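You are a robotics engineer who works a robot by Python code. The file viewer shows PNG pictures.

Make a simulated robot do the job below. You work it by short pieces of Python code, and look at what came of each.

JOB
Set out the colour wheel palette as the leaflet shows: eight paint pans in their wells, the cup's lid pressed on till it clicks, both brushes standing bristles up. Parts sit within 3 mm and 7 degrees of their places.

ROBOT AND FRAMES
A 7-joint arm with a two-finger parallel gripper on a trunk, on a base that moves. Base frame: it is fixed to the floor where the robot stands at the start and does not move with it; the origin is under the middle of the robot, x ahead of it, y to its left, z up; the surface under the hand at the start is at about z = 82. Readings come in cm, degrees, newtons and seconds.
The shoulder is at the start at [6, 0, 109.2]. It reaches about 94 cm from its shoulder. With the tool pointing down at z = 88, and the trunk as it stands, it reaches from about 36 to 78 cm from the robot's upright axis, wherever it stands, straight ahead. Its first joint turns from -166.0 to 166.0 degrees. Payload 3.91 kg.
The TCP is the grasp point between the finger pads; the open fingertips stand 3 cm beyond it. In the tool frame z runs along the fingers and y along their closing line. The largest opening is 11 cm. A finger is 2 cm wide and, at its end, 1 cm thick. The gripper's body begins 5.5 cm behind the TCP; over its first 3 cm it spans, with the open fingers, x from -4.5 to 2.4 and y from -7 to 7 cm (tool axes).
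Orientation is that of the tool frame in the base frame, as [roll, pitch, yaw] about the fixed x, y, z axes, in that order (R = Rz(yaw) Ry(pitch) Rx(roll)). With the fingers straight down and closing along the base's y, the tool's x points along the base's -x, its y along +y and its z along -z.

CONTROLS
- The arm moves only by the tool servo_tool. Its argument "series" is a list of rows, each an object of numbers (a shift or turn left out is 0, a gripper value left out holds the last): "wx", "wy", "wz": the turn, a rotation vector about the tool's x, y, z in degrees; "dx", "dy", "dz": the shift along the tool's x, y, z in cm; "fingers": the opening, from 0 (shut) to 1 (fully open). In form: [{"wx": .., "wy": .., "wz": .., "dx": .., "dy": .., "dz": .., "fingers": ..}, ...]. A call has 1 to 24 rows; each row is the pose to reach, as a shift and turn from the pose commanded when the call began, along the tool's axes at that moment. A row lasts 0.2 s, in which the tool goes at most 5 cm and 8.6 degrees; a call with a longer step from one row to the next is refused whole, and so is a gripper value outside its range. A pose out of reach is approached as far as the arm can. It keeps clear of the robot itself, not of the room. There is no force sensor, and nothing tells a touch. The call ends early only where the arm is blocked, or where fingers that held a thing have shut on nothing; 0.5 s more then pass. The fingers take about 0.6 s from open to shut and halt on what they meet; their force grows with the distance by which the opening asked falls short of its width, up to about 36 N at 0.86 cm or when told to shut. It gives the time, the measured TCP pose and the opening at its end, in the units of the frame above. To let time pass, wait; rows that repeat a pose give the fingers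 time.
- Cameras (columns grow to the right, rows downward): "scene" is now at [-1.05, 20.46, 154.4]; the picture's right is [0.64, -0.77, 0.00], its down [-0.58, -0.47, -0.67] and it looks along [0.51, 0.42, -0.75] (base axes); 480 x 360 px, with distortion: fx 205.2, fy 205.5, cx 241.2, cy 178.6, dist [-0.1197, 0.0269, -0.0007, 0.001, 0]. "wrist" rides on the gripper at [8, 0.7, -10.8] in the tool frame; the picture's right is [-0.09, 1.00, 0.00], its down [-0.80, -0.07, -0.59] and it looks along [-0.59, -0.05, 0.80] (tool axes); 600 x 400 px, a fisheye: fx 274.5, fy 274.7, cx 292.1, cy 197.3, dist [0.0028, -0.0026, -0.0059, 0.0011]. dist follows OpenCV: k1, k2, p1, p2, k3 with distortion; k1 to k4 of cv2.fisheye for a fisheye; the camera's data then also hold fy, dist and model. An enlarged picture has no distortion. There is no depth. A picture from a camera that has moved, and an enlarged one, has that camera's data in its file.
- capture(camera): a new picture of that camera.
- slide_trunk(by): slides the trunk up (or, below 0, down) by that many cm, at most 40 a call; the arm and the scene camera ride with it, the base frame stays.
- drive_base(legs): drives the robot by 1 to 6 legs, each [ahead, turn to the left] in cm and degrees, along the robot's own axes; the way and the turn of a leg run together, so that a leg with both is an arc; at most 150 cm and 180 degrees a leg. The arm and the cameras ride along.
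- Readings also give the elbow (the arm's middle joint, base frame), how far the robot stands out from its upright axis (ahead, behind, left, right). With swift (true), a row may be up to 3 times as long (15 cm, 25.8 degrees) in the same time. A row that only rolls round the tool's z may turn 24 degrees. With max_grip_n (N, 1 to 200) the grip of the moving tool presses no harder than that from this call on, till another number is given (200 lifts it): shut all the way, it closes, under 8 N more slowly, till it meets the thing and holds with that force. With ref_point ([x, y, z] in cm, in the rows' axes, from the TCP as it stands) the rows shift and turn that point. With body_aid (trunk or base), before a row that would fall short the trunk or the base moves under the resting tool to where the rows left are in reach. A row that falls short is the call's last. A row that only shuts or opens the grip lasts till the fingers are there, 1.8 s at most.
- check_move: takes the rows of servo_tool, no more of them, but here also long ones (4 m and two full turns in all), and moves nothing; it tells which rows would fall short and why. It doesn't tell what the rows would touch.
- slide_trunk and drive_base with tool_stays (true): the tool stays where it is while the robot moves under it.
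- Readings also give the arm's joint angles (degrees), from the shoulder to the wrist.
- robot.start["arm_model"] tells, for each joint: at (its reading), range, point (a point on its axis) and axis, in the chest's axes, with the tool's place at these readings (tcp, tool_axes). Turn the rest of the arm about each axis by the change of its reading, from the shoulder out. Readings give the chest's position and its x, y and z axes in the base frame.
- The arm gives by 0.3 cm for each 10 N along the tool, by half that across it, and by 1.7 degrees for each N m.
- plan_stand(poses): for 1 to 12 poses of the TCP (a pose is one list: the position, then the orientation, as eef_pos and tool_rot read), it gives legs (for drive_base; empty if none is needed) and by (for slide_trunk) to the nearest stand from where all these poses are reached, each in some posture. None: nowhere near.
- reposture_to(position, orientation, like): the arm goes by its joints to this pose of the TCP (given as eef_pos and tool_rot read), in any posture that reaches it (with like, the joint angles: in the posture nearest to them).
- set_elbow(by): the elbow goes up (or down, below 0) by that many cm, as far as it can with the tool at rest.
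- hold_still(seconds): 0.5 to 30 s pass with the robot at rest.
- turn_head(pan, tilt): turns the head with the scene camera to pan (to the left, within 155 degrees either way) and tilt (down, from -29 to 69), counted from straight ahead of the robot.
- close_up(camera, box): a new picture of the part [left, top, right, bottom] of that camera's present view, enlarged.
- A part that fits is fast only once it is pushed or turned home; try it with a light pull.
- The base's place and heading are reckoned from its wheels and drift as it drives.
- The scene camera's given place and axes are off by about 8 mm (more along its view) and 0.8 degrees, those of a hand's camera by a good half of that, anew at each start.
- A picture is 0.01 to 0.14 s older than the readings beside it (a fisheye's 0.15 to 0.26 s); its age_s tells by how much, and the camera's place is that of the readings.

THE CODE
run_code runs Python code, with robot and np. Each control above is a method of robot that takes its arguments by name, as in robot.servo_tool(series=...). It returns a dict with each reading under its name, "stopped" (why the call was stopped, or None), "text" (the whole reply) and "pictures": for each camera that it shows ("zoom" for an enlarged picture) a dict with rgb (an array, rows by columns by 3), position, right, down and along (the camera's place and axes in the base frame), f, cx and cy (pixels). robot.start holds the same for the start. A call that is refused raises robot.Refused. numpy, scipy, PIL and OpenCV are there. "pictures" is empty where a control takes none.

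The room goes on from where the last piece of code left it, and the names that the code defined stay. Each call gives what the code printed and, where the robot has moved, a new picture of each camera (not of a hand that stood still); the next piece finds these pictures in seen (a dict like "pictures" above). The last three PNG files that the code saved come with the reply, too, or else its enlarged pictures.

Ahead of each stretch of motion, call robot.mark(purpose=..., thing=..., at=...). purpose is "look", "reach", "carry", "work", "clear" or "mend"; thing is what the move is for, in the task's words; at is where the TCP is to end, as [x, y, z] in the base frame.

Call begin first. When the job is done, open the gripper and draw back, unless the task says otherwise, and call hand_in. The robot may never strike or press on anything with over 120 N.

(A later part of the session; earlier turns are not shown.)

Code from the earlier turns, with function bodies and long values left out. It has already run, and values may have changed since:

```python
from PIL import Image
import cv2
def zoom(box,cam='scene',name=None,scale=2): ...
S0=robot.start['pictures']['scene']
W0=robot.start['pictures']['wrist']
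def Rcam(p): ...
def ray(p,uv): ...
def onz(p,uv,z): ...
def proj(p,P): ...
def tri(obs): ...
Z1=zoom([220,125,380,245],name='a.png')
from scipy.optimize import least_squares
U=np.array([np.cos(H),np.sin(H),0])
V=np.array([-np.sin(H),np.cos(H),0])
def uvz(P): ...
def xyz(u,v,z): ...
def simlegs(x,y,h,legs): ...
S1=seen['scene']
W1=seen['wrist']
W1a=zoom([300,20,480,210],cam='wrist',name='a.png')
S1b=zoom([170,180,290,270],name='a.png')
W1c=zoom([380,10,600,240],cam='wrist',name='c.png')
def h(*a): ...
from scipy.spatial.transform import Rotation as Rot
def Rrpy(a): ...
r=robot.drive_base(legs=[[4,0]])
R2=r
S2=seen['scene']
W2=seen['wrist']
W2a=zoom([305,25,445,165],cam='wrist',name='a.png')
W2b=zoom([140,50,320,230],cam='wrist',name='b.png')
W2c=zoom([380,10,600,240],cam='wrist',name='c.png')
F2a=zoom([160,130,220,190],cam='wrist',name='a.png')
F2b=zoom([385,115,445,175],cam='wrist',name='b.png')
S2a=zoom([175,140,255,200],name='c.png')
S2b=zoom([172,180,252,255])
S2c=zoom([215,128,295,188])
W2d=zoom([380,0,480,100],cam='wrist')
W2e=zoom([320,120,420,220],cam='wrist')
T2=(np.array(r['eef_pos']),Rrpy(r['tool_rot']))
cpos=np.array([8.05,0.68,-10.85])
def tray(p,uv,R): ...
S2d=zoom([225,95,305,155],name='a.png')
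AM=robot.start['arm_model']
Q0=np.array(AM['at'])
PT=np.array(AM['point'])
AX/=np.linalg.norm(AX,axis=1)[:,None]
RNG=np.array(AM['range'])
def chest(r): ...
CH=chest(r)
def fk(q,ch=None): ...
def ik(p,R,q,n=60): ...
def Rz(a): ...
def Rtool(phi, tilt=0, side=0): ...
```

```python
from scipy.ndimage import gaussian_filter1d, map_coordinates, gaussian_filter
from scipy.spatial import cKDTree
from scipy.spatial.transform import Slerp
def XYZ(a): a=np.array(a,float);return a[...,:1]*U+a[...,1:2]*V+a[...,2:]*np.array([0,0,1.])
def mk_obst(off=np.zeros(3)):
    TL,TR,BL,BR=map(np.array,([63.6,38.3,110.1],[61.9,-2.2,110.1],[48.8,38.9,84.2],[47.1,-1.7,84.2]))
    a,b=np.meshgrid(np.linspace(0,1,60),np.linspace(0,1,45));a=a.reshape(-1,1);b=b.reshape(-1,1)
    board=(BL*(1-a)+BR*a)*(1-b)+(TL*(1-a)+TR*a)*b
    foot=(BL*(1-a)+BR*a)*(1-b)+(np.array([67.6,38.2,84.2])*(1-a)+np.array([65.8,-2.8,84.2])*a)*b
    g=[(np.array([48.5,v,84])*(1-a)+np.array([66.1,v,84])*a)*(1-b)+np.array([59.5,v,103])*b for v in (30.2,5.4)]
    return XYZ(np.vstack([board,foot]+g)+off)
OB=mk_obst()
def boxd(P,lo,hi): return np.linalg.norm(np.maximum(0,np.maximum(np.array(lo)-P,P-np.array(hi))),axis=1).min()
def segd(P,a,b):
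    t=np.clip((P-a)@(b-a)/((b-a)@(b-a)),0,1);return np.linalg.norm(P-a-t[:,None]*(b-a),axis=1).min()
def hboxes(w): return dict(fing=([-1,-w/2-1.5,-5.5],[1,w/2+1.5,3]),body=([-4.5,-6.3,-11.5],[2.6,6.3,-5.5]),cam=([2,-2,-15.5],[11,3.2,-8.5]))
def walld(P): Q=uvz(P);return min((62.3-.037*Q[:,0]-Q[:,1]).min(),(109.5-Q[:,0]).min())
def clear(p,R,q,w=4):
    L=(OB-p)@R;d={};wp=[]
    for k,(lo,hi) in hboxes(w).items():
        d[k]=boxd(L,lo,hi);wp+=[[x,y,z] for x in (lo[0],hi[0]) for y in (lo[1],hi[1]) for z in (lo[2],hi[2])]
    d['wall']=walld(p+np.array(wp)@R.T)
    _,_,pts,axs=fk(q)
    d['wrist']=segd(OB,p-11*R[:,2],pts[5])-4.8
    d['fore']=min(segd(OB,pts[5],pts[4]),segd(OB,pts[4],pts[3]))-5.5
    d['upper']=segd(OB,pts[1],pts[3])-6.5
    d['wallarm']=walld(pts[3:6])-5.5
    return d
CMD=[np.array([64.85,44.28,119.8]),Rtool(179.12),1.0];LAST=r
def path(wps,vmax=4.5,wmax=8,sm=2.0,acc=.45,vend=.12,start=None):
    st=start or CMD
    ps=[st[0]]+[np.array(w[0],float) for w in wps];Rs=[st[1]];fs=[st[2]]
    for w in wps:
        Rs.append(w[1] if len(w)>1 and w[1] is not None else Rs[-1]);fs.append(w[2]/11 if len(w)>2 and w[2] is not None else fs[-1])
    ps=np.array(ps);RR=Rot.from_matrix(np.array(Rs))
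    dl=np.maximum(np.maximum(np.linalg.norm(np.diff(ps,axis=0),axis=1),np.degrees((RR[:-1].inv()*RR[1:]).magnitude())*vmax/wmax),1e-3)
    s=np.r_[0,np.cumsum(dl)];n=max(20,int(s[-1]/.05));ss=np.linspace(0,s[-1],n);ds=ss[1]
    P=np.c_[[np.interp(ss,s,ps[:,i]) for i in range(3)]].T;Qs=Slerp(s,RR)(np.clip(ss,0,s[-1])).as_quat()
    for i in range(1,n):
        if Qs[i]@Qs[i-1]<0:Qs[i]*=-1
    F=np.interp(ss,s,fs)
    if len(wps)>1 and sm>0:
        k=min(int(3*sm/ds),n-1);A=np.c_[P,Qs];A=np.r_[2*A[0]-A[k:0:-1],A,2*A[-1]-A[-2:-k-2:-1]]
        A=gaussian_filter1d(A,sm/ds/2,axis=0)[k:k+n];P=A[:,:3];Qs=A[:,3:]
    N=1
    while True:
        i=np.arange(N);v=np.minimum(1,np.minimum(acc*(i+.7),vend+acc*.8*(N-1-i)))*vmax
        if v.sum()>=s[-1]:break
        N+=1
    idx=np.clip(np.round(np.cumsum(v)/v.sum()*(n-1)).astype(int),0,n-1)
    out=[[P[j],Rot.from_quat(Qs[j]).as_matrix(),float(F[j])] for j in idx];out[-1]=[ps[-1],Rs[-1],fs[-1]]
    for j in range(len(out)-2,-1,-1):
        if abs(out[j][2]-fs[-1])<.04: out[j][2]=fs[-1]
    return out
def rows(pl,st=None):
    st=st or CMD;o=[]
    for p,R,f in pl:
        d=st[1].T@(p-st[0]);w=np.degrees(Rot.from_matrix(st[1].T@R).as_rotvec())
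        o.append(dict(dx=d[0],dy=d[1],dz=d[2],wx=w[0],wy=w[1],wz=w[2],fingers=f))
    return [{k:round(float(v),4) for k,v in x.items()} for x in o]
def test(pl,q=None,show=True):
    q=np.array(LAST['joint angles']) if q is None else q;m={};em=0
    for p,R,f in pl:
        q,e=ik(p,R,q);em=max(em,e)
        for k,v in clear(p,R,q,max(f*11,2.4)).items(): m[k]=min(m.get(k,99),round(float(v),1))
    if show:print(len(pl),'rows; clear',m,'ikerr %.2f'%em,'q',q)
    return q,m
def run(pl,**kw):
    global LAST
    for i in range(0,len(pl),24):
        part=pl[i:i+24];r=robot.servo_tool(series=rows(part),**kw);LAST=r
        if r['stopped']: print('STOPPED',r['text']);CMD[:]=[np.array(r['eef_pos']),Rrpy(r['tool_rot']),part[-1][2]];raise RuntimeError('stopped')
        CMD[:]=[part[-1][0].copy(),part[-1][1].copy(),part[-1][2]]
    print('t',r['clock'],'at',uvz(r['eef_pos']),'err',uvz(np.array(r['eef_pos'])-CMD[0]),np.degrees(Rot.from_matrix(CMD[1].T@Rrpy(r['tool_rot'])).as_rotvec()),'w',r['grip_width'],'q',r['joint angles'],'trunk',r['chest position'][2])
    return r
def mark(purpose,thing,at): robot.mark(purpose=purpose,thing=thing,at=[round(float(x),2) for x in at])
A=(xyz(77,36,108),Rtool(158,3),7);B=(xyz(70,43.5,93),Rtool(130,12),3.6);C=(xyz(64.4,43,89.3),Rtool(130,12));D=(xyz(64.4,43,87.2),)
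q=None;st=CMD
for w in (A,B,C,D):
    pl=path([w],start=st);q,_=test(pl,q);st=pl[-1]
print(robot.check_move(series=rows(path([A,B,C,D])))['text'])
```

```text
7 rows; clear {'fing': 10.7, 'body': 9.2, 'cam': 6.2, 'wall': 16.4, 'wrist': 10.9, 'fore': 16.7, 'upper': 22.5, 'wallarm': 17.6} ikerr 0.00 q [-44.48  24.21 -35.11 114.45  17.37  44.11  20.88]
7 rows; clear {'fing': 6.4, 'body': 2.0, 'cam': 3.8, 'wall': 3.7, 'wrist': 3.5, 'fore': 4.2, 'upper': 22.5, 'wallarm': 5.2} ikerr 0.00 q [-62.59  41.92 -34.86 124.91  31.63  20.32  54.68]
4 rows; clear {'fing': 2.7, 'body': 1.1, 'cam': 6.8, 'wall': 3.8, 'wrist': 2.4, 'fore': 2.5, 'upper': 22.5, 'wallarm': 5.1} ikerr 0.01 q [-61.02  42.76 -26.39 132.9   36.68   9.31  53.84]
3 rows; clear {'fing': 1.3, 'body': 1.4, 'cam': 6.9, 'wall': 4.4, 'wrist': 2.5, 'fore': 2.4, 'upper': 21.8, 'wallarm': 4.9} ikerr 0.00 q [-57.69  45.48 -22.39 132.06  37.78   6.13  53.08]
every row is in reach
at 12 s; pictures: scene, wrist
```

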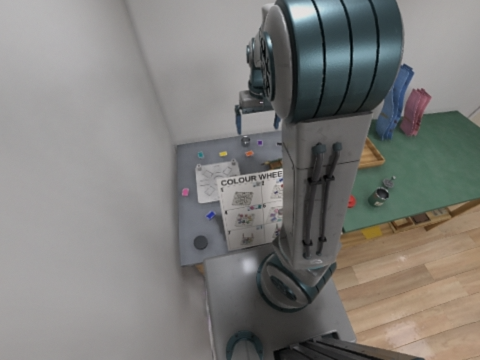

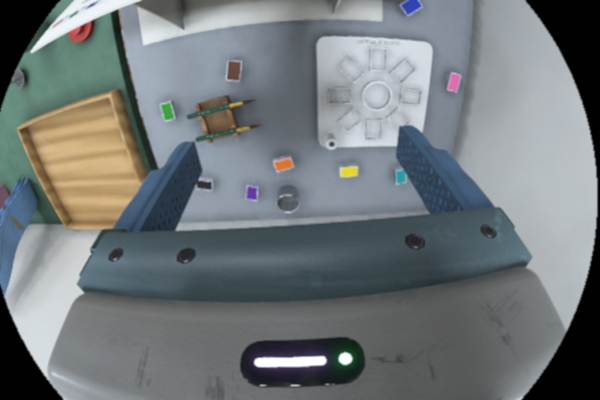

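```python
STOPS=[]
def newstop(r=None):
    r=r or LAST
    STOPS.append(dict(r=r,p=np.array(r['eef_pos']),R=Rrpy(r['tool_rot']),cmd=[CMD[0].copy(),CMD[1].copy()],w=r['grip_width'],pics=[]));return STOPS[-1]
s=newstop(R2);s['pics']=[W2a,W2b,W2d,W2e,F2a,F2b]
A=(xyz(78,36,107),Rtool(158,3),6)
mark('reach','blue paint pan',xyz(65,43,87))
r=run(path([A]));s=newstop()
```

```text
t 14.0 at [ 77.91  36.07 107.01] err [-0.09  0.07  0.01] [ 0.19 -0.   -0.1 ] w 6.0 q [-42.7, 26.1, -33.5, 113.2, 18.1, 43.4, 20.3] trunk 116.37
at 14 s; pictures: scene, wrist
```

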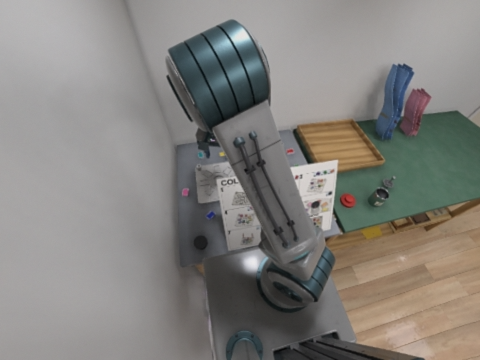

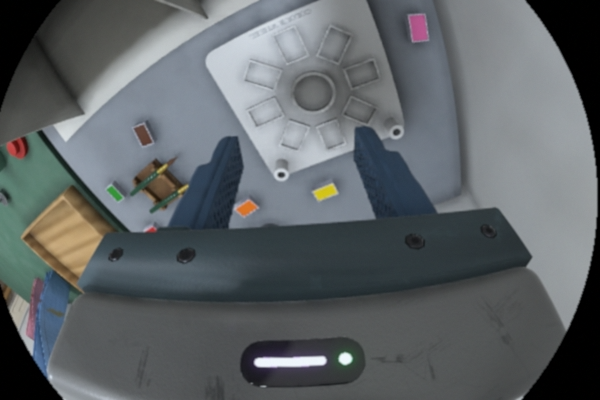

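```python
W3a=zoom([225,10,410,190],cam='wrist',name='a.png')
W3b=zoom([385,2,455,62],cam='wrist')
W3c=zoom([230,140,350,230],cam='wrist')
F3a=zoom([200,122,260,182],cam='wrist')
F3b=zoom([338,115,398,175],cam='wrist')
W3d=zoom([95,110,215,240],cam='wrist')
W3w=zoom([380,10,600,240],cam='wrist')
s['pics']=[W3a,W3b,W3c,W3d]
Image.fromarray(np.hstack([F3a['rgb'],F3b['rgb']])).save('b.png')
S3a=zoom([255,125,335,185],name='c.png')
print(s['R'].T@(W3a['position']-s['p']))
```

```text
[  8.24   0.77 -10.84]
at 14 s; pictures: a.png, b.png, c.png
```

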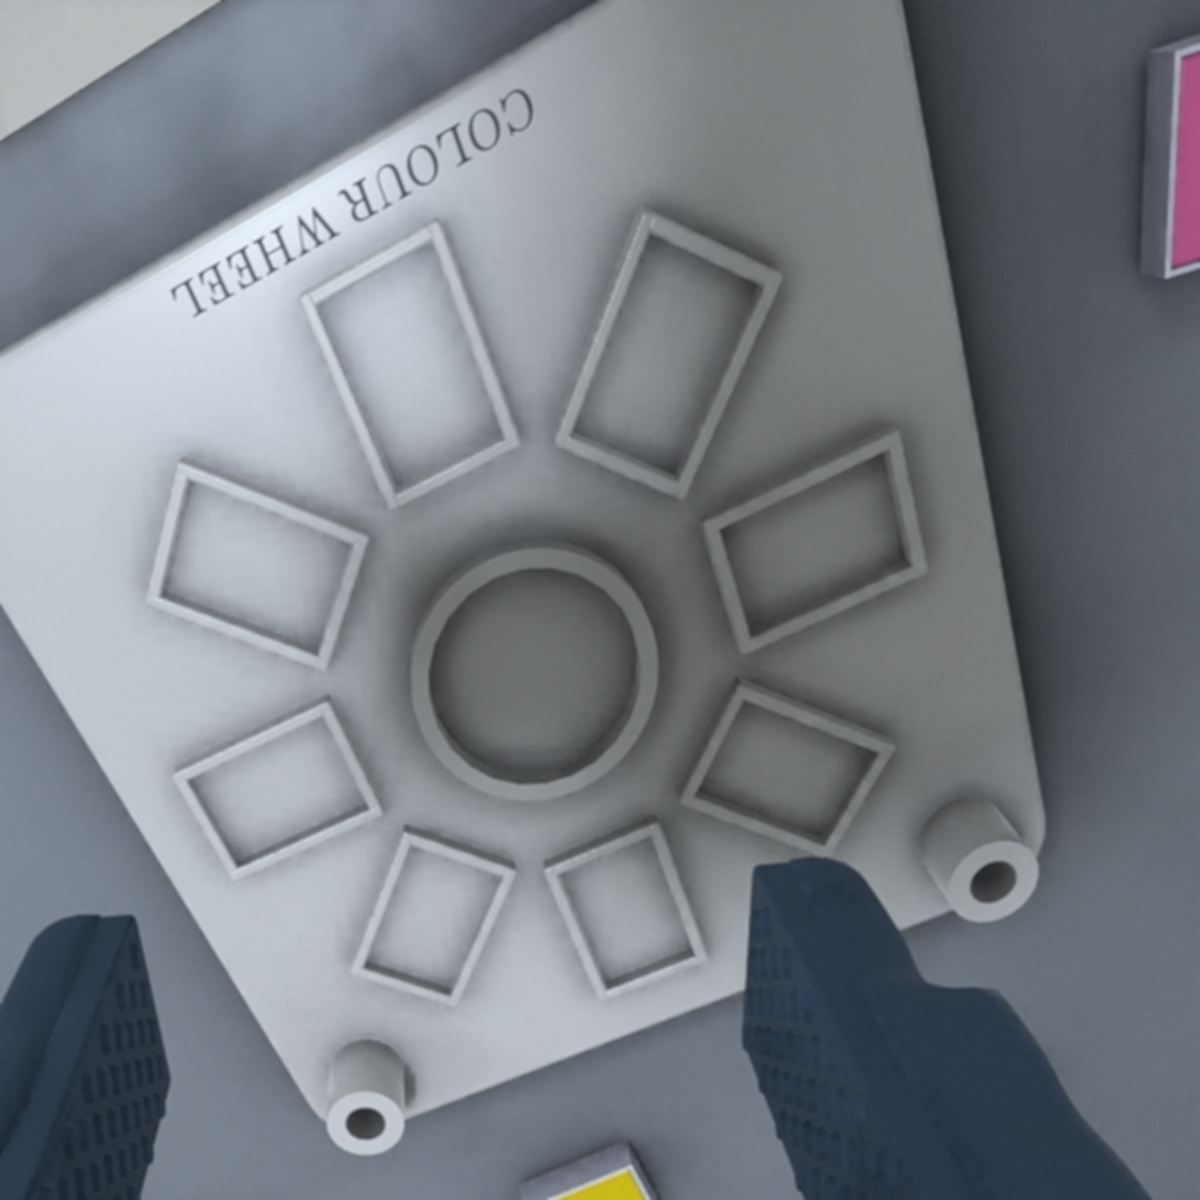

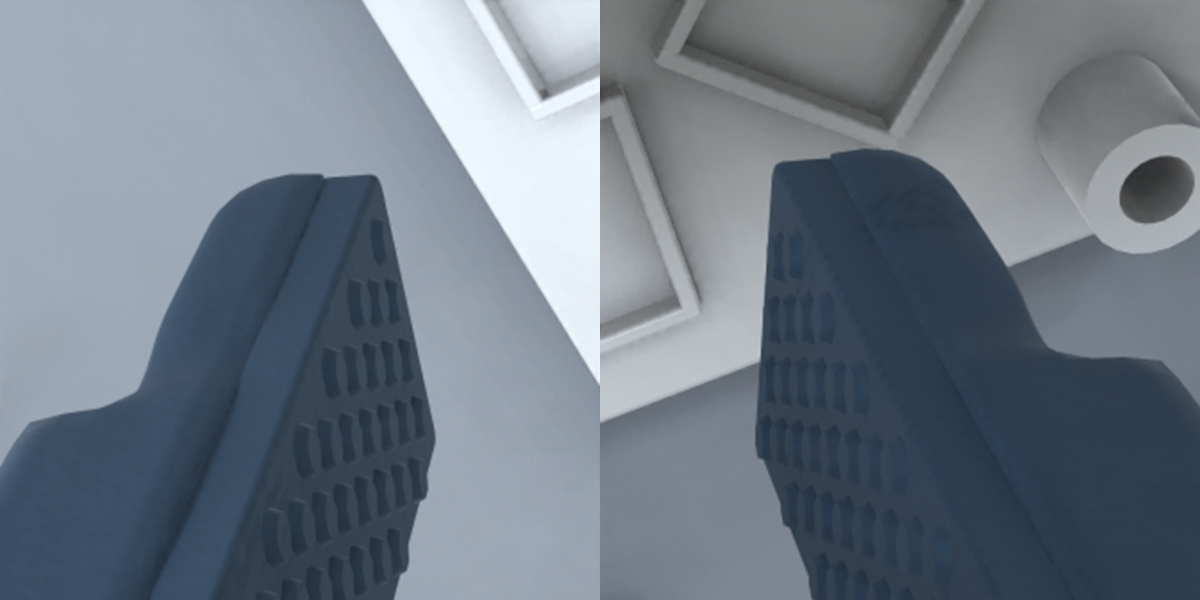

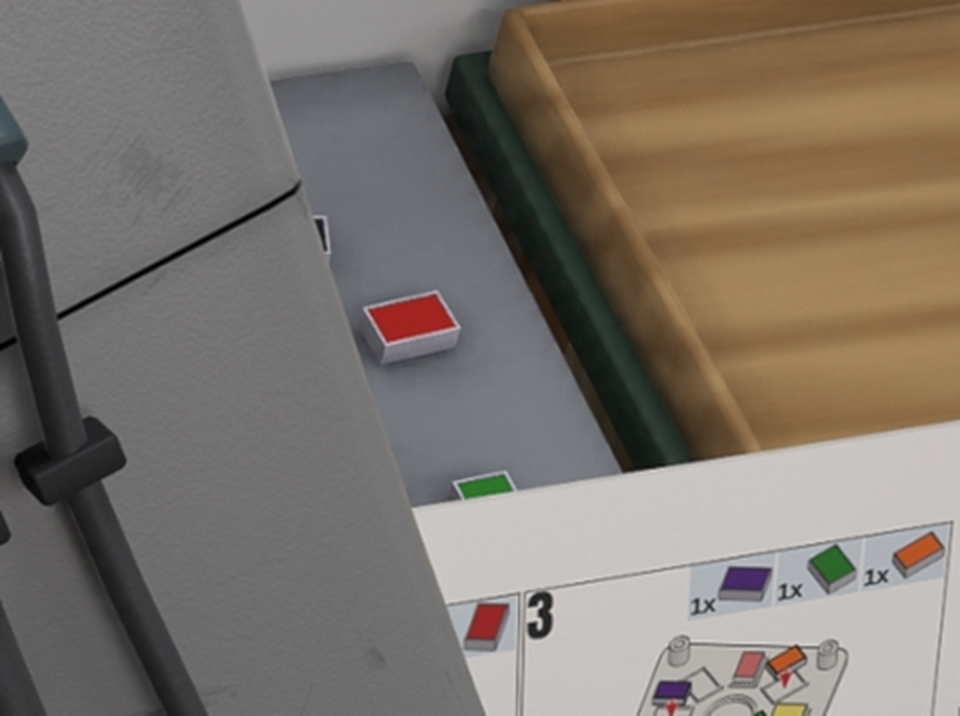

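```python
RC0=np.mean([Rrpy(a).T@Rcam(p) for a,p in ((robot.start['tool_rot'],W0),(R2['tool_rot'],W1),(R2['tool_rot'],W2),(LAST['tool_rot'],W3a))],0)
u_,_,v_=np.linalg.svd(RC0);RC0=u_@v_;C0=np.array([8.1,.68,-10.85])
def rv(w): return Rot.from_rotvec(np.radians(w)).as_matrix()
def cproj(p,c): return c[...,:2]/c[...,2:]*p['f']+[p['cx'],p['cy']]
def cray(p,uv): d=np.r_[(np.array(uv,float)-[p['cx'],p['cy']])/p['f'],1];return d/np.linalg.norm(d)
# fingertip observations: pic, uv, side, x sign, opening
FO=[(F2a,h(712,298),-1,1,11.01),(F2a,h(882,822),-1,-1,11.01),(F2b,h(284,335),1,1,11.01),(F2b,h(190,851),1,-1,11.01),
    (F3a,(378,174),-1,1,6.),(F3a,(436,440),-1,-1,6.),(F3b,(173,163),1,1,6.),(F3b,(156,432),1,-1,6.)]
def fres(x,w):
    Rc=RC0@rv(w);return np.concatenate([cproj(p,(np.array([xs*x[3],sd*(op/2+x[4]),3])-x[:3])@Rc)-uv for p,uv,sd,xs,op in FO])
s_=least_squares(lambda x:np.r_[fres(x[:5],x[5:]),x[5:]/.5*2],[8,.7,-10.8,1,0,0,0,0]);print('from fingers',s_.x,s_.fun)
PAR=dict(he=np.r_[s_.x[:3],s_.x[5:]],fing=s_.x[3:5].copy(),pal=np.array([82.3,36.7,84.,-2.5]),pd=np.array([6.6,1.85,1.27,.24,2.35,2.8]),pan=np.array([84.2,1.62,1.03,1.78,1.19]))
PANS=dict(blue=[64.4,43,130],pink=[77.2,52.2,168],teal=[98.3,43.3,8],yellow=[96.4,32.2,88],orange=[93.2,19.1,103],purple=[99.2,11.7,169],green=[79.1,-.9,0],brown=[74.1,13,166],red=[91,-1.5,89])
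for k,v in PANS.items(): PAR[k]=np.array(v,float)+[1.6,-.3,0]
def stop_pose0(s):
    if 'p0' not in s:
        pc=s['pics'][0];Rc=Rcam(pc)@RC0.T
        s['R0']=Rot.from_matrix(np.array([s['R'],Rc])).mean(weights=[.6,.4]).as_matrix()
        s['p0']=(s['p']+pc['position']-s['R0']@C0)/2
    return s['p0'],s['R0']
def toolpose(k,P=None):
    P=P or PAR;p0,R0=stop_pose0(STOPS[k]);d=P.get('s%d'%k,np.zeros(6));return p0+d[:3],rv(d[3:])@R0
def campose(k,P=None):
    P=P or PAR;p,R=toolpose(k,P);return p+R@P['he'][:3],R@RC0@rv(P['he'][3:])
def fixed(k,pic):
    c,Rc=campose(k);q=dict(pic);q.update(position=c,right=Rc[:,0],down=Rc[:,1],along=Rc[:,2]);return q
def rect(a,b,n=5,m=.78):
    t=np.linspace(-m,m,n);o=np.ones(n);z=0*o
    P=np.r_[np.c_[a*o,b*t],np.c_[-a*o,b*t],np.c_[a*t,b*o],np.c_[a*t,-b*o]];N=np.r_[np.c_[o,z],np.c_[-o,z],np.c_[z,o],np.c_[z,-o]]
    return np.c_[P,np.zeros(4*n)],np.c_[N,np.zeros(4*n)]
def circ(r,n=24):
    a=np.arange(n)*2*np.pi/n;N=np.c_[np.cos(a),np.sin(a),0*a];return N*r,N
R8=[Rz(45*i) for i in range(8)]
def model(name,P):
    # points and 3D normals pointing from bright to dark
    if name=='pal':
        u,v,z,yaw=P['pal'];Rw,a,b,t,ri,ro=P['pd'];p1,n1=rect(a,b);p2,n2=rect(a+t,b+t)
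        p=np.r_[p1,p2]+[Rw,0,0];n=np.r_[-n1,n2];c1,m1=circ(ri);c2,m2=circ(ro)
        p=np.vstack([p@R.T for R in R8]+[c1,c2]);n=np.vstack([n@R.T for R in R8]+[-m1,m2])
    elif name in PANS:
        u,v,yaw=P[name];z,a,b,A_,B_=P['pan'];p1,n1=rect(a,b,7);p2,n2=rect(A_,B_,7);p=np.r_[p1,p2];n=np.r_[-n1,n2]
    else: return MODELS[name](P)
    R=Rz(17.7+yaw);return p@R.T+xyz(u,v,z),n@R.T
MODELS={}
def chan(pic,name):
    key='_g' if name in('pal',) or name[:4] in('sock','cup','lid') else '_m'
    if key not in pic:
        im=pic['rgb'].astype(float);pic[key]=gaussian_filter(np.log(im.mean(2)+10) if key=='_g' else im.min(2)/150,.7)
    return pic[key]
def search(pic,name,uv,nr,rad,thr=.012):
    g=chan(pic,name);t=np.arange(-rad,rad+.01,.25);tg=np.c_[-nr[:,1],nr[:,0]];pr=0
    for o in (-2,-1,0,1,2):
        q=uv[:,None]+nr[:,None]*t[None,:,None]+tg[:,None]*o;pr=pr+map_coordinates(g,[q[...,1],q[...,0]],order=1,mode='nearest')/5
    d=-gaussian_filter1d(pr,2,axis=1,order=1,mode='nearest')*4;j=(d*np.exp(-.5*(t/rad/1.2)**2)).argmax(1);st=d[np.arange(len(j)),j]
    ok=(st>thr)&(j>1)&(j<len(t)-2);return uv+nr*t[j][:,None],ok
def hidden(k,X):
    # hidden by fingers, body or a held thing
    p,R=toolpose(k);c=PAR['he'][:3];L=(X-p)@R;w=STOPS[k]['w'];d=L-c;out=np.zeros(len(X),bool)
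    bx=[([-1.15,w/2-.12,-6],[1.2,w/2+1.25,3.1]),([-1.15,-w/2-1.25,-6],[1.2,-w/2+.12,3.1]),([-1.15,w/2,-6],[1.2,w/2+1.9,1.2]),([-1.15,-w/2-1.9,-6],[1.2,-w/2,1.2]),([-5,-7,-12],[2.3,7,-5.3])]+STOPS[k].get('occ',[])
    for lo,hi in bx:
        t1=(np.array(lo)-c)/d;t2=(np.array(hi)-c)/d;a=np.minimum(t1,t2).max(1);b=np.maximum(t1,t2).min(1);out|=(a<b)&(a<.995)&(b>0)
    return out
OBS={}
def assoc(k,name,radcm,minpx=2.5,quiet=True):
    X,N=model(name,PAR);c,Rc=campose(k);out=[];hid=hidden(k,X)
    if name=='pal':
        for i in STOPS[k].get('full',[]): hid[i*40:i*40+(40 if i<8 else 48)]=True
    Tg=np.cross(N,[0,0,1.]) if name not in TANG else TANG[name](PAR)
    for pic in STOPS[k]['pics']:
        Xc=(X-c)@Rc;uv=cproj(pic,Xc);tg=cproj(pic,(X+.01*Tg-c)@Rc)-uv;nn=cproj(pic,(X+.01*N-c)@Rc)-uv
        nr=np.c_[-tg[:,1],tg[:,0]];nr/=np.linalg.norm(nr,axis=1)[:,None];nr*=np.sign((nr*nn).sum(1))[:,None]
        Hh,Ww=pic['rgb'].shape[:2];ins=(Xc[:,2]>1)&(uv[:,0]>5)&(uv[:,0]<Ww-6)&(uv[:,1]>5)&(uv[:,1]<Hh-6)&~hid
        if ins.sum()<10: continue
        i=np.where(ins)[0];sc=pic['f']/np.median(Xc[i,2]);q,ok=search(pic,name,uv[i],nr[i],max(minpx,radcm*sc))
        out.append((pic,i[ok],q[ok],nr[i][ok]))
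    if out: OBS[(k,name)]=out
    else: OBS.pop((k,name),None)
TANG={}
def resid(P,keys):
    out=[];mc={};cc={}
    for k,name in keys:
        if name not in mc: mc[name]=model(name,P)[0]
        if k not in cc: cc[k]=campose(k,P)
        c,Rc=cc[k]
        for pic,i,q,nr in OBS[(k,name)]: out.append(((cproj(pic,(mc[name][i]-c)@Rc)-q)*nr).sum(1)/max(1,pic['f']/800))
    return np.concatenate(out)
def solve(free,keys=None,extra=None,show=True):
    keys=[k for k in (keys or list(OBS)) if k in OBS]
    for f in free: PAR.setdefault(f,np.zeros(6))
    sz=np.cumsum([0]+[len(PAR[f]) for f in free])
    def unp(x): P=dict(PAR);P.update({f:x[sz[i]:sz[i+1]] for i,f in enumerate(free)});return P
    def fun(x):
        P=unp(x);e=resid(P,keys);e=np.sign(e)*np.sqrt(np.log1p((e/.7)**2))*.7;o=[e]
        for f in free:
            if f[0]=='s' and f[1:].isdigit(): o.append(P[f]/np.array([.06,.06,.06,.1,.1,.1]))
        if 'he' in free: o+=[P['he'][3:]/.8,fres(np.r_[P['he'][:3]+P.get('fo',0),P['fing']],P['he'][3:])/2.5]
        if 'fo' in free: o.append(P['fo']/FOS)
        if extra:o.append(extra(P))
        return np.concatenate(o)
    x0=np.concatenate([PAR[f] for f in free]);s=least_squares(lambda d:fun(x0+d),0*x0,max_nfev=40);PAR.update(unp(x0+s.x))
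    if show:
        print('res',{k:(len(e),round(float(np.median(np.abs(e))),2)) for k in keys for e in [resid(PAR,[k])]})
    return s
def overlay(k,pic,names,fn,sc=2):
    im=cv2.resize(pic['rgb'],None,fx=sc,fy=sc,interpolation=cv2.INTER_CUBIC);c,Rc=campose(k)
    for n in names:
        Xc=(model(n,PAR)[0]-c)@Rc
        for q in cproj(pic,Xc[Xc[:,2]>1]):
            if abs(q).max()<2000: cv2.circle(im,tuple(int(round((x+.5)*sc-.5)) for x in q),1,(255,0,0),-1)
    Image.fromarray(im).save(fn)
print(uvz(tri([(fixed(0,W2a),h(507,726)),(fixed(1,W3a),h(535,678))])[0]))
print(uvz(tri([(fixed(0,W2a),h(185,1069)),(fixed(1,W3a),h(366,1123))])[0]))
for a,b in (((487,342),(302,297)),((850,646),(899,431)),((409,1035),(604,997)),((169,805),(234,879))): X,e=tri([(fixed(0,W2a),h(*a)),(fixed(1,W3a),h(*b))]);print(uvz(X),e)
```

```text
from fingers [  6.52   0.18 -10.29   0.96   0.09  -0.1    0.39  -0.13] [-0.33  1.41  0.31 -0.83 -1.31 -0.27  1.14 -1.98  0.38 -0.   -0.45 -1.98  0.11 -1.26  0.22  4.73 -0.39  1.57 -0.54]
[82.32 36.75 83.81]
[90.66 27.95 85.33]
[73.55 35.52 83.4 ] [0.1 0.1]
[81.32 45.65 83.24] [0.13 0.13]
[91.36 34.96 82.94] [0.12 0.12]
[83.61 27.83 83.43] [0.12 0.12]
at 14 s; pictures: none, as the robot has not moved
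```

```python
FOS=np.array([1.0,.03,.05]);PAR['fo']=np.zeros(3)
# coarse start from hand-picked corners
cs=[((487,342),(302,297),4,1,1),((850,646),(899,431),2,1,1),((409,1035),(604,997),0,1,-1),((169,805),(234,879),6,1,1),((620,335),(438,224),4,1,-1),((823,767),(928,573),2,1,-1),((511,1030),(707,959),0,1,1),((172,688),(172,777),6,1,-1)]
def wcorner(P,i,a,b):
    u,v,z,yaw=P['pal'];Rw,A_,B_,t=P['pd'][:4];return xyz(u,v,z)+Rz(17.7+yaw+45*i)@[Rw+a*(A_+t),b*(B_+t),0]
def f0(x):
    P=dict(PAR);P['pal']=x[:4];P['pd']=np.r_[x[4:7],PAR['pd'][3:]];P['s0']=x[7:13];P['s1']=x[13:19];P['he']=x[19:25];o=[]
    for a,b,i,sa,sb in cs:
        for k,pic,uv in ((0,W2a,a),(1,W3a,b)):
            c,Rc=campose(k,P);o.append(cproj(pic,(wcorner(P,i,sa,sb)-c)@Rc)-h(*uv))
    f0.P=P
    return np.r_[np.concatenate(o),x[7:19]/np.tile([.06,.06,.06,.1,.1,.1],2),x[22:25]/.8,fres(np.r_[x[19:22],P['fing']],x[22:25])/2.5]
s_=least_squares(f0,np.r_[82.3,36.7,83.4,-2.5,6.6,1.85,1.27,np.zeros(12),PAR['he']]);f0(s_.x);print(s_.x,s_.fun);PAR.update(f0.P)
sc=PAR['pd'][0]/6.6;PAR['pd'][4:]*=sc
for rad in (.15,.1):
    for k in (0,1): assoc(k,'pal',rad)
    solve(['pal','pd','s0','s1','he','fing','fo'])
for k in ('pal','pd','s0','s1','he','fing','fo'):print(k,PAR[k])
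overlay(1,W3a,['pal'],'a.png')
```

```text
[  82.48   36.7    83.44   -2.08  385.41 -376.83    1.27   -0.05   -0.02   -0.02   -0.08    0.08    0.08    0.05    0.02    0.02    0.04   -0.1
   -0.05    6.55    0.17  -10.28   -0.24    0.44   -0.14] [ 1.09  0.58 -0.26  0.69  0.47 -0.34 -0.67  0.58  0.02  0.69 -1.13  2.35  0.16 -0.4   0.65  0.24 -0.99 -0.43  0.7  -1.49 -0.73 -1.52 -0.6  -0.79
 -0.19  0.3   0.5   0.67 -0.08  0.36  1.22 -1.08 -0.8  -0.41 -0.37 -0.8   0.76  0.79  0.8   0.41  0.37  0.38 -1.03 -0.45 -0.3   0.56 -0.17 -0.21
  0.51  0.08 -0.48 -0.47  0.08  0.35 -0.76  0.17 -0.   -0.18 -0.91  0.14 -0.37  0.06  1.88]
res {(0, 'pal'): (116, 0.1), (1, 'pal'): (99, 0.26)}
res {(0, 'pal'): (81, 0.17), (1, 'pal'): (69, 0.25)}
pal [81.86 37.   83.13 -1.79]
pd [ 351.84 -343.2     0.67    0.26  134.84  162.64]
s0 [-0.05 -0.01 -0.01 -0.04  0.06  0.04]
s1 [ 0.05  0.01  0.01  0.02 -0.08 -0.  ]
he [  7.26   0.12 -10.28  -0.18   0.64  -0.1 ]
fing [0.96 0.09]
fo [-0.72 -0.   -0.  ]
at 14 s; pictures: a.png
```

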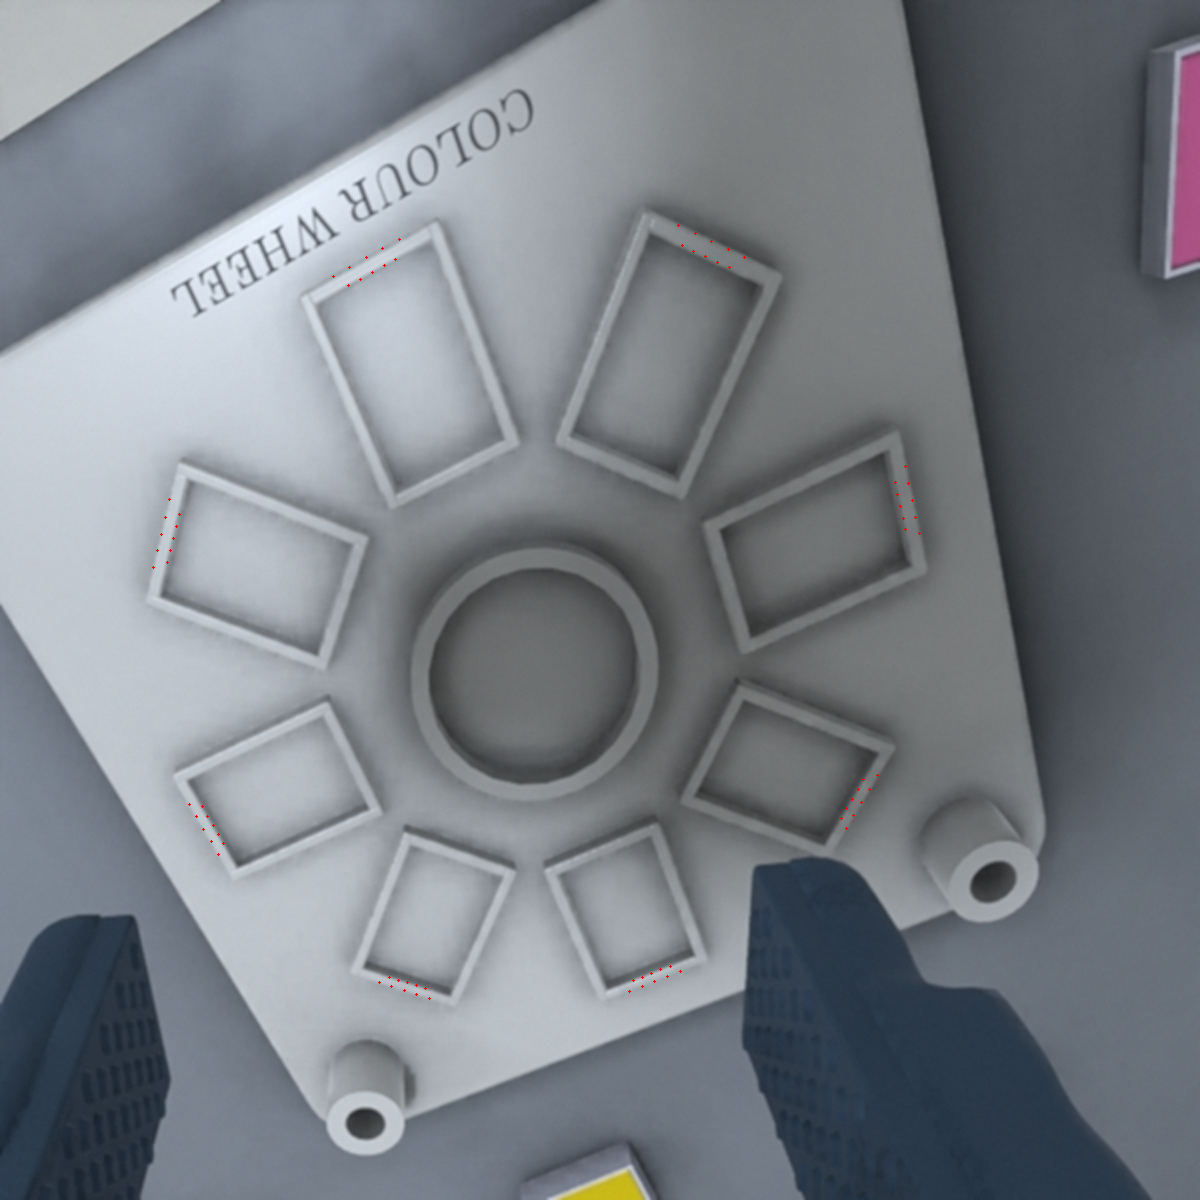

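```python
f0(s_.x);PAR.update({k:f0.P[k] for k in ('pal','s0','s1','he')});PAR['pd']=np.array([6.7,1.88,1.27,.24,2.4,2.85]);PAR['fo']=np.zeros(3)
for rad in (.15,.1,.1):
    for k in (0,1): assoc(k,'pal',rad)
    solve(['pal','pd','s0','s1','he','fing','fo'])
def show(*ks):
    for k in ks: print(k,np.round(PAR[k],3).tolist())
show('pal','pd','s0','s1','he','fing','fo')
overlay(1,W3a,['pal'],'a.png')
COL=dict(blue=(228,.55),pink=(325,.3),teal=(183,.55),yellow=(54,.55),orange=(24,.7),purple=(270,.5),green=(120,.55),red=(358,.6))
def findpan(pic,name,z,near=None):
    hsv=cv2.cvtColor(pic['rgb'].astype(np.float32)/255,cv2.COLOR_RGB2HSV);hh,ss=COL[name]
    m=((np.abs((hsv[...,0]-hh+180)%360-180)<13)&(hsv[...,1]>ss)&(hsv[...,2]>.15)).astype(np.uint8)
    cs,_=cv2.findContours(m,cv2.RETR_EXTERNAL,cv2.CHAIN_APPROX_NONE);best=None
    for c in cs:
        if cv2.contourArea(c)<60:continue
        P=uvz(onz(pic,c[:,0].astype(float),z))[:,:2];(cu,cv_),(a,b),an=cv2.minAreaRect(P.astype(np.float32))
        if a<b:a,b,an=b,a,an+90
        e=abs(a-3.2)+abs(b-2.05)
        if best is None or e<best[0]:best=(e,np.array([cu,cv_,an%180]),(round(a,2),round(b,2)))
    return best
for n,lst in dict(blue=[(0,W2d),(1,W3w)],pink=[(0,W2d),(1,W3b)],yellow=[(0,W2e),(1,W3c)],orange=[(0,W2b),(1,W3c)],purple=[(0,W2b)],green=[(0,W2b),(1,W3d)]).items():
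    for k,pic in lst: print(n,k,findpan(fixed(k,pic),n,PAR['pal'][2]))
for n,pic in (('blue',S2b),('pink',S2a),('teal',S2a),('yellow',S2a),('orange',S2a),('purple',S2c),('red',S3a)):print(n,'scene',findpan(pic,n,PAR['pal'][2]))
```

```text
res {(0, 'pal'): (562, 0.15), (1, 'pal'): (428, 0.22)}
res {(0, 'pal'): (587, 0.17), (1, 'pal'): (433, 0.23)}
res {(0, 'pal'): (586, 0.17), (1, 'pal'): (433, 0.25)}
pal [81.928, 36.966, 83.165, -2.02]
pd [6.767, 1.884, 1.28, 0.263, 2.459, 2.91]
s0 [-0.066, -0.017, -0.01, -0.067, 0.095, 0.096]
s1 [0.066, 0.017, 0.01, 0.029, -0.125, -0.051]
he [7.496, 0.129, -10.231, -0.606, 0.641, -0.088]
fing [0.965, 0.086]
fo [-0.857, -0.006, -0.002]
blue 0 (0.18646025657653809, array([ 65.2 ,  43.3 , 125.17]), (3.33, 2.11))
blue 1 (0.3655564785003662, array([ 65.18,  43.38, 125.69]), (3.05, 1.83))
pink 0 (0.22972702980041504, array([ 78.92,  52.87, 169.36]), (3.35, 2.13))
pink 1 (0.26566290855407715, array([ 78.89,  52.89, 169.58]), (3.36, 2.15))
yellow 0 (0.13187909126281738, array([97.72, 31.98, 91.01]), (3.3, 2.08))
yellow 1 (0.15032649040222168, array([97.72, 32.08, 91.29]), (3.33, 2.07))
orange 0 (0.26668477058410645, array([ 94.83,  18.87, 101.84]), (3.11, 1.87))
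orange 1 (0.07756576538085902, array([ 94.9 ,  18.98, 102.18]), (3.24, 2.01))
purple 0 (0.12474203109741211, array([101.08,  11.35, 165.89]), (3.13, 2.0))
green 0 (0.16473281383514404, array([80.52, -1.65,  1.08]), (3.15, 1.94))
green 1 (0.12203774452209437, array([80.61, -1.66,  0.93]), (3.22, 1.94))
blue scene (0.0698087215423584, array([ 65.3 ,  42.85, 125.63]), (3.2, 1.98))
pink scene (0.14137721061706543, array([ 78.73,  52.34, 169.61]), (3.26, 2.13))
teal scene (0.2143857479095459, array([99.23, 43.21,  9.96]), (3.05, 1.99))
yellow scene (0.125656700134277, array([97.25, 31.85, 91.73]), (3.23, 1.96))
orange scene (0.31648218631744385, array([ 94.53,  18.92, 102.4 ]), (3.1, 1.83))
purple scene (0.2849695682525635, array([100.66,  11.54, 166.5 ]), (3.0, 1.97))
red scene (0.23118889331817627, array([91.54, -1.93, 93.62]), (3.13, 1.89))
at 14 s; pictures: a.png
```

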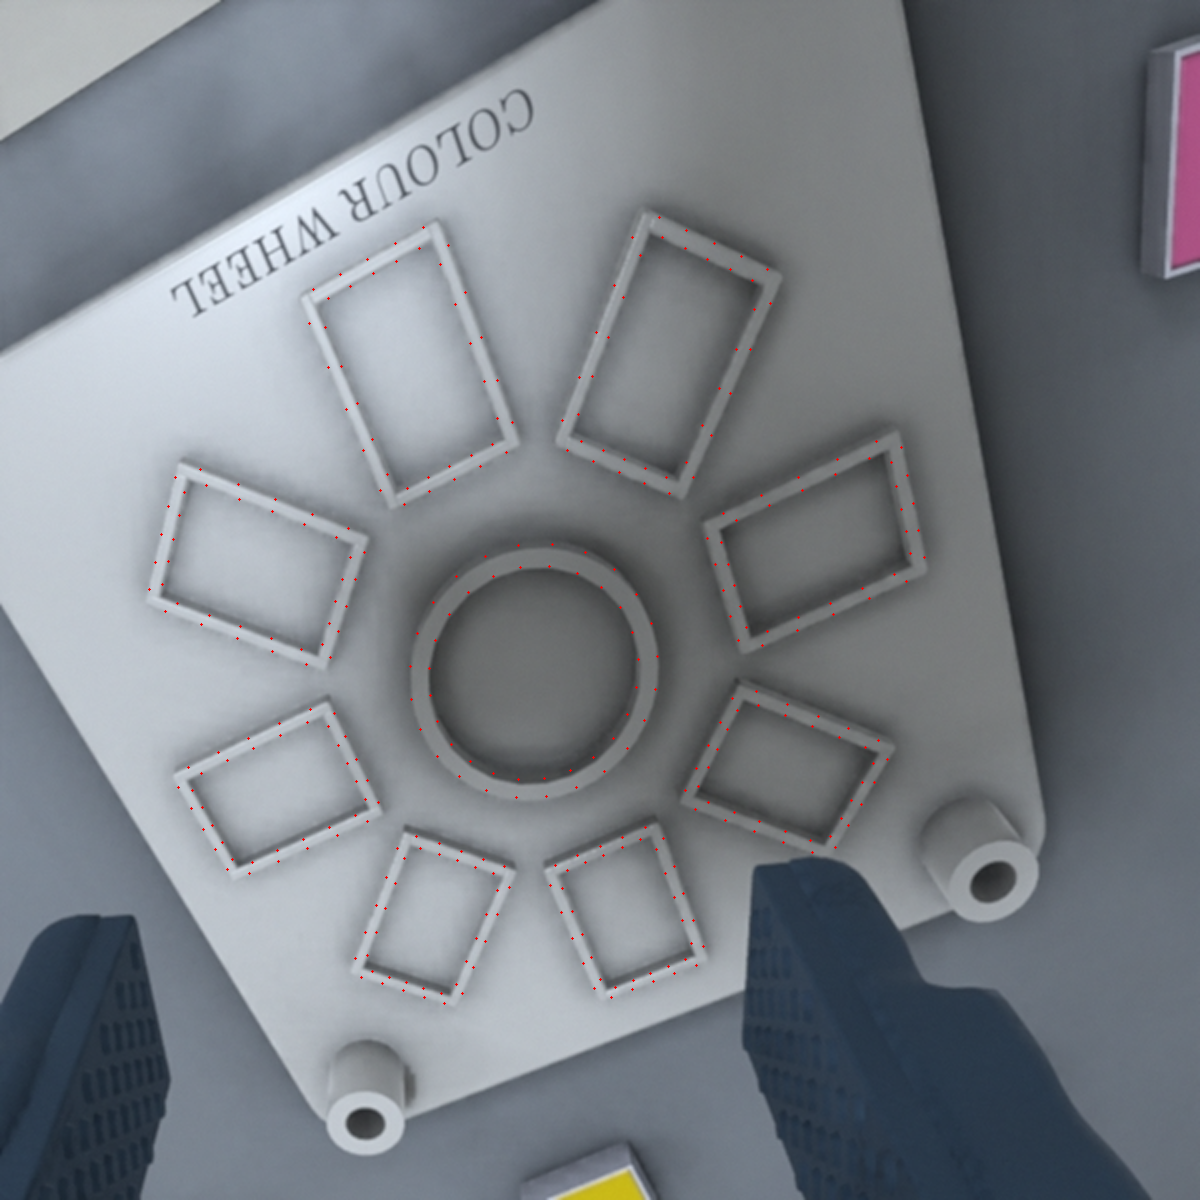

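```python
for n,v in dict(blue=[65.2,43.3,125.3],pink=[78.9,52.88,169.4],yellow=[97.72,32.03,91.2],orange=[94.87,18.92,102],purple=[101.08,11.35,166],green=[80.55,-1.65,181],teal=[99.6,43.55,189.7],red=[91.9,-2.2,93.3]).items(): PAR[n]=np.array(v)
PAR['pan']=np.array([83.17,1.65,1.05,1.8,1.2])
for rad in (.15,.1,.08):
    for k in (0,1):
        for n in ('blue','pink','yellow','orange','purple','green'): assoc(k,n,rad)
    solve(['pal','pd','s0','s1','he','fing','fo','pan','blue','pink','yellow','orange','purple','green'],show=rad<.09)
show('pal','pd','s0','s1','he','fing','fo','pan','blue','pink','yellow','orange','purple','green')
Wc=fixed(0,W2c)
print('TL',uvz(tri([(S2a,h(501,468)),(Wc,h(895,266))])[0]),uvz(onz(Wc,h(895,266),108.3)),'TR',uvz(onz(Wc,h(117,330),108.3)))
print('BL,BR',uvz(onz(Wc,h(751,119),82.4)),uvz(onz(Wc,h(314,163),82.4)))
print('foot',uvz(onz(Wc,h(712,381),82.4)),uvz(onz(Wc,h(408,404),82.4)),'gusset',uvz(onz(Wc,h(651,375),82.4)),uvz(onz(Wc,h(464,390),82.4)))
print('table left',uvz(onz(Wc,h(968,58),82)),uvz(onz(Wc,h(788,555),82)))
print('far edge',uvz(onz(fixed(0,W2b),h(400,1148),82)),uvz(onz(fixed(0,W2b),h(1190,1113),82)))
print('wall corner',uvz(tri([(S2,(155,80)),(S0,(245.5,60))])[0]))
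print('tray',uvz(tri([(S3a,h(505,10)),(Z1,h(822,142))])[0]),uvz(tri([(Wc,h(378,464)),(Z1,h(826,398))])[0]))
Image.fromarray(W3w['rgb']).resize((1200,1200),Image.LANCZOS).save('a.png')
```

```text
res {(0, 'pal'): (586, 0.14), (1, 'pal'): (433, 0.26), (0, 'blue'): (56, 0.13), (0, 'pink'): (98, 0.06), (0, 'yellow'): (56, 0.13), (0, 'orange'): (56, 0.49), (0, 'purple'): (56, 0.5), (0, 'green'): (56, 0.25), (1, 'pink'): (72, 0.45), (1, 'yellow'): (69, 0.14), (1, 'orange'): (37, 0.04), (1, 'green'): (56, 0.18)}
pal [82.224, 36.893, 83.25, -2.022]
pd [6.75, 1.879, 1.277, 0.263, 2.453, 2.904]
s0 [-0.067, -0.012, -0.004, -0.149, 0.04, 0.124]
s1 [0.067, 0.012, 0.004, 0.133, -0.101, -0.078]
he [7.104, 0.121, -10.241, -0.516, 0.663, -0.083]
fing [0.964, 0.086]
fo [-0.486, -0.006, -0.002]
pan [83.047, 1.696, 1.082, 1.83, 1.232]
blue [65.519, 43.302, 125.176]
pink [79.261, 52.889, 169.47]
yellow [98.127, 31.966, 91.168]
orange [95.273, 18.836, 101.751]
purple [101.507, 11.298, 165.955]
green [80.927, -1.787, 181.029]
TL [ 64.49  38.08 108.63] [ 64.5   38.44 108.3 ] TR [ 62.97  -3.72 108.3 ]
BL,BR [49.46 38.9  82.4 ] [47.99 -3.08 82.4 ]
foot [68.66 38.09 82.4 ] [67.27 -3.68 82.4 ] gusset [67.27 29.92 82.4 ] [66.49  4.64 82.4 ]
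table left [48.05 57.37 82.  ] [96.91 56.7  82.  ]
far edge [109.46  -8.69  82.  ] [110.86  25.84  82.  ]
wall corner [ 95.87  53.03 125.27]
tray [101.67  -8.31  89.83] [73.63 -9.21 86.42]
at 14 s; pictures: a.png
```

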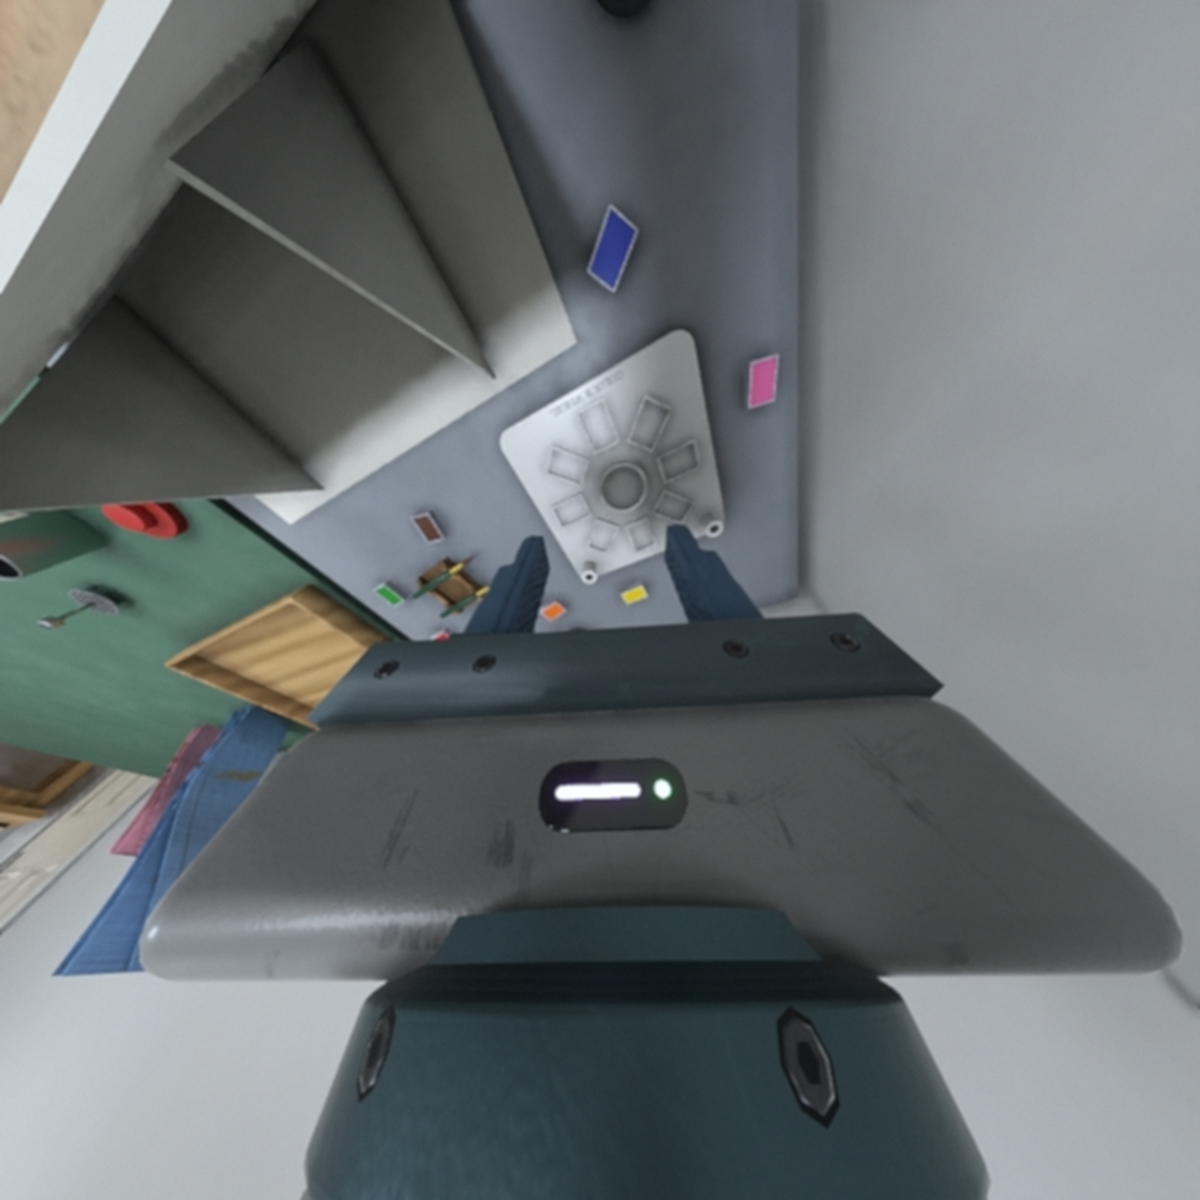

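```python
def mk_obst():
    TL,TR,BL,BR=map(np.array,([64.9,38.5,108.4],[63.3,-3.7,108.4],[49.8,39,82.4],[48.3,-3.1,82.4]))
    a,b=np.meshgrid(np.linspace(0,1,60),np.linspace(0,1,45));a=a.reshape(-1,1);b=b.reshape(-1,1)
    board=(BL*(1-a)+BR*a)*(1-b)+(TL*(1-a)+TR*a)*b
    foot=(BL*(1-a)+BR*a)*(1-b)+(np.array([68.7,38.2,82.4])*(1-a)+np.array([67.3,-3.7,82.4])*a)*b
    g=[(np.array([49.5,v,82.4])*(1-a)+np.array([67.3,v,82.4])*a)*(1-b)+np.array([61,v,102])*b for v in (30,4.7)]
    return XYZ(np.vstack([board,foot]+g))
OB=mk_obst()
def tip(): return np.array([-PAR['fo'][0],-PAR['fo'][1],3.])
def grasp_pose(name,tilt=0,depth=.55,up=0):
    u,v,a=PAR[name];R=Rtool(a,tilt);return xyz(u,v,PAR['pan'][0]-depth+up)-R@tip(),R
for tl in (6,8,10):
    p,R=grasp_pose('blue',tl,up=3);print(uvz(p))
    pl=path([(xyz(73.5,43.5,93),Rtool(130,tl),3.6),(p,R)],sm=4);q,_=test(pl);test([[*grasp_pose('blue',tl),3.6/11]],q)
```

```text
[65.61 43.16 88.53]
9 rows; clear {'fing': 3.7, 'body': 0.8, 'cam': 4.4, 'wall': 4.7, 'wrist': 1.4, 'fore': 1.0, 'upper': 23.6, 'wallarm': 7.1} ikerr 0.01 q [-52.28  42.88 -21.48 130.13  43.21  12.34  47.63]
1 rows; clear {'fing': 1.8, 'body': 2.0, 'cam': 6.4, 'wall': 4.8, 'wrist': 1.6, 'fore': 0.9, 'upper': 22.2, 'wallarm': 7.1} ikerr 0.00 q [-47.57  46.85 -15.92 128.84  45.43   7.78  45.34]
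[65.55 43.25 88.54]
9 rows; clear {'fing': 3.8, 'body': 0.7, 'cam': 4.3, 'wall': 4.3, 'wrist': 1.9, 'fore': 1.6, 'upper': 23.8, 'wallarm': 6.1} ikerr 0.01 q [-55.35  43.52 -23.52 130.15  41.56  12.02  50.82]
1 rows; clear {'fing': 1.8, 'body': 2.0, 'cam': 6.9, 'wall': 4.3, 'wrist': 2.2, 'fore': 1.5, 'upper': 22.5, 'wallarm': 6.1} ikerr 0.00 q [-50.79  47.42 -18.09 128.85  43.63   7.57  48.87]
[65.49 43.33 88.54]
9 rows; clear {'fing': 3.8, 'body': 0.6, 'cam': 4.3, 'wall': 3.8, 'wrist': 2.3, 'fore': 2.3, 'upper': 24.1, 'wallarm': 5.1} ikerr 0.00 q [-58.47  44.3  -25.64 130.14  40.02  11.86  53.94]
1 rows; clear {'fing': 1.8, 'body': 2.0, 'cam': 7.3, 'wall': 3.8, 'wrist': 2.7, 'fore': 2.2, 'upper': 22.8, 'wallarm': 5.0} ikerr 0.00 q [-54.09  48.13 -20.36 128.81  41.98   7.53  52.29]
at 14 s; pictures: none, as the robot has not moved
```

```python
B=(xyz(72,43.7,90),Rtool(125.2,10),3.6)
pl=path([(xyz(76.5,42,96),Rtool(135,8),4.2),B],sm=6);q,m=test(pl)
assert min(m.values())>2
mark('reach','blue paint pan',grasp_pose('blue',10)[0])
r=run(pl);s=newstop()
```

```text
8 rows; clear {'fing': 5.6, 'body': 4.4, 'cam': 4.6, 'wall': 3.2, 'wrist': 4.6, 'fore': 4.2, 'upper': 23.4, 'wallarm': 4.8} ikerr 0.00 q [-57.26  46.88 -31.46 120.1   36.46  21.16  54.03]
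t 16.1 at [72.16 43.55 89.95] err [ 0.16 -0.15 -0.05] [ 0.13 -0.1   0.2 ] w 3.58 q [-57.6, 47.2, -32.1, 120.0, 37.4, 21.5, 53.2] trunk 116.37
at 16 s; pictures: scene, wrist
```

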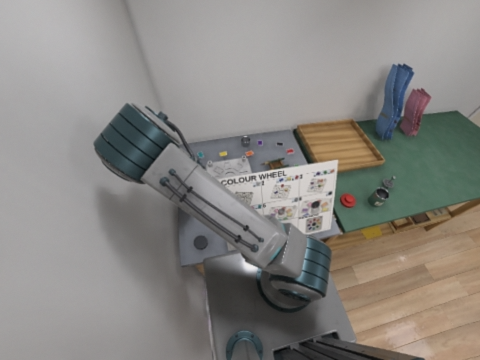

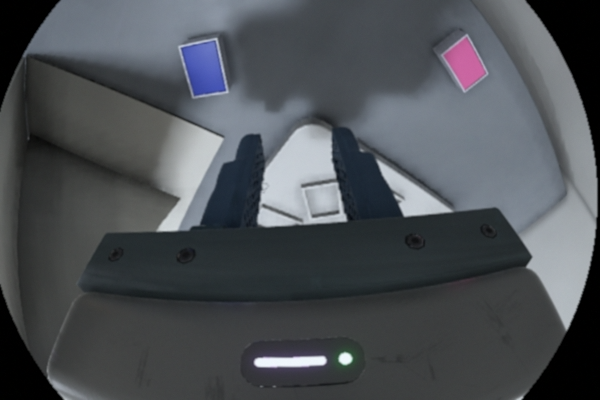

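```python
print('elbow',uvz(r['elbow']),r['stands out'],uvz(fk(r['joint angles'])[2]),uvz(fk(r['joint angles'])[3][3]))
W4a=zoom([160,22,250,108],cam='wrist',name='a.png')
W4b=zoom([420,20,500,100],cam='wrist',name='b.png')
W4c=zoom([240,112,360,228],cam='wrist',name='c.png')
s['pics']=[W4a,W4b,W4c]
S4a=zoom([230,125,310,185])
k=2
print(findpan(fixed(2,W4a),'blue',PAR['pan'][0]),findpan(fixed(2,W4b),'pink',PAR['pan'][0]))
print(s['R'].T@(W4a['position']-s['p']))
```

```text
elbow [ 51.19  49.01 139.6 ] [50.0, 25.4, 31.9, 25.8] [[ 33.15  25.11 100.38]
 [ 33.15  25.11 116.38]
 [ 37.73  32.1  124.12]
 [ 51.31  49.14 139.85]
 [ 59.18  49.91 131.06]
 [ 70.05  46.53 110.16]
 [ 70.74  45.52 103.27]] [-0.51  0.77 -0.39]
(0.3446335792541504, array([ 65.74,  43.51, 124.84]), (3.41, 2.19)) (0.338026762008667, array([ 79.6 ,  53.08, 169.35]), (3.4, 2.19))
[  8.09   0.63 -10.87]
at 16 s; pictures: a.png, b.png, c.png
```

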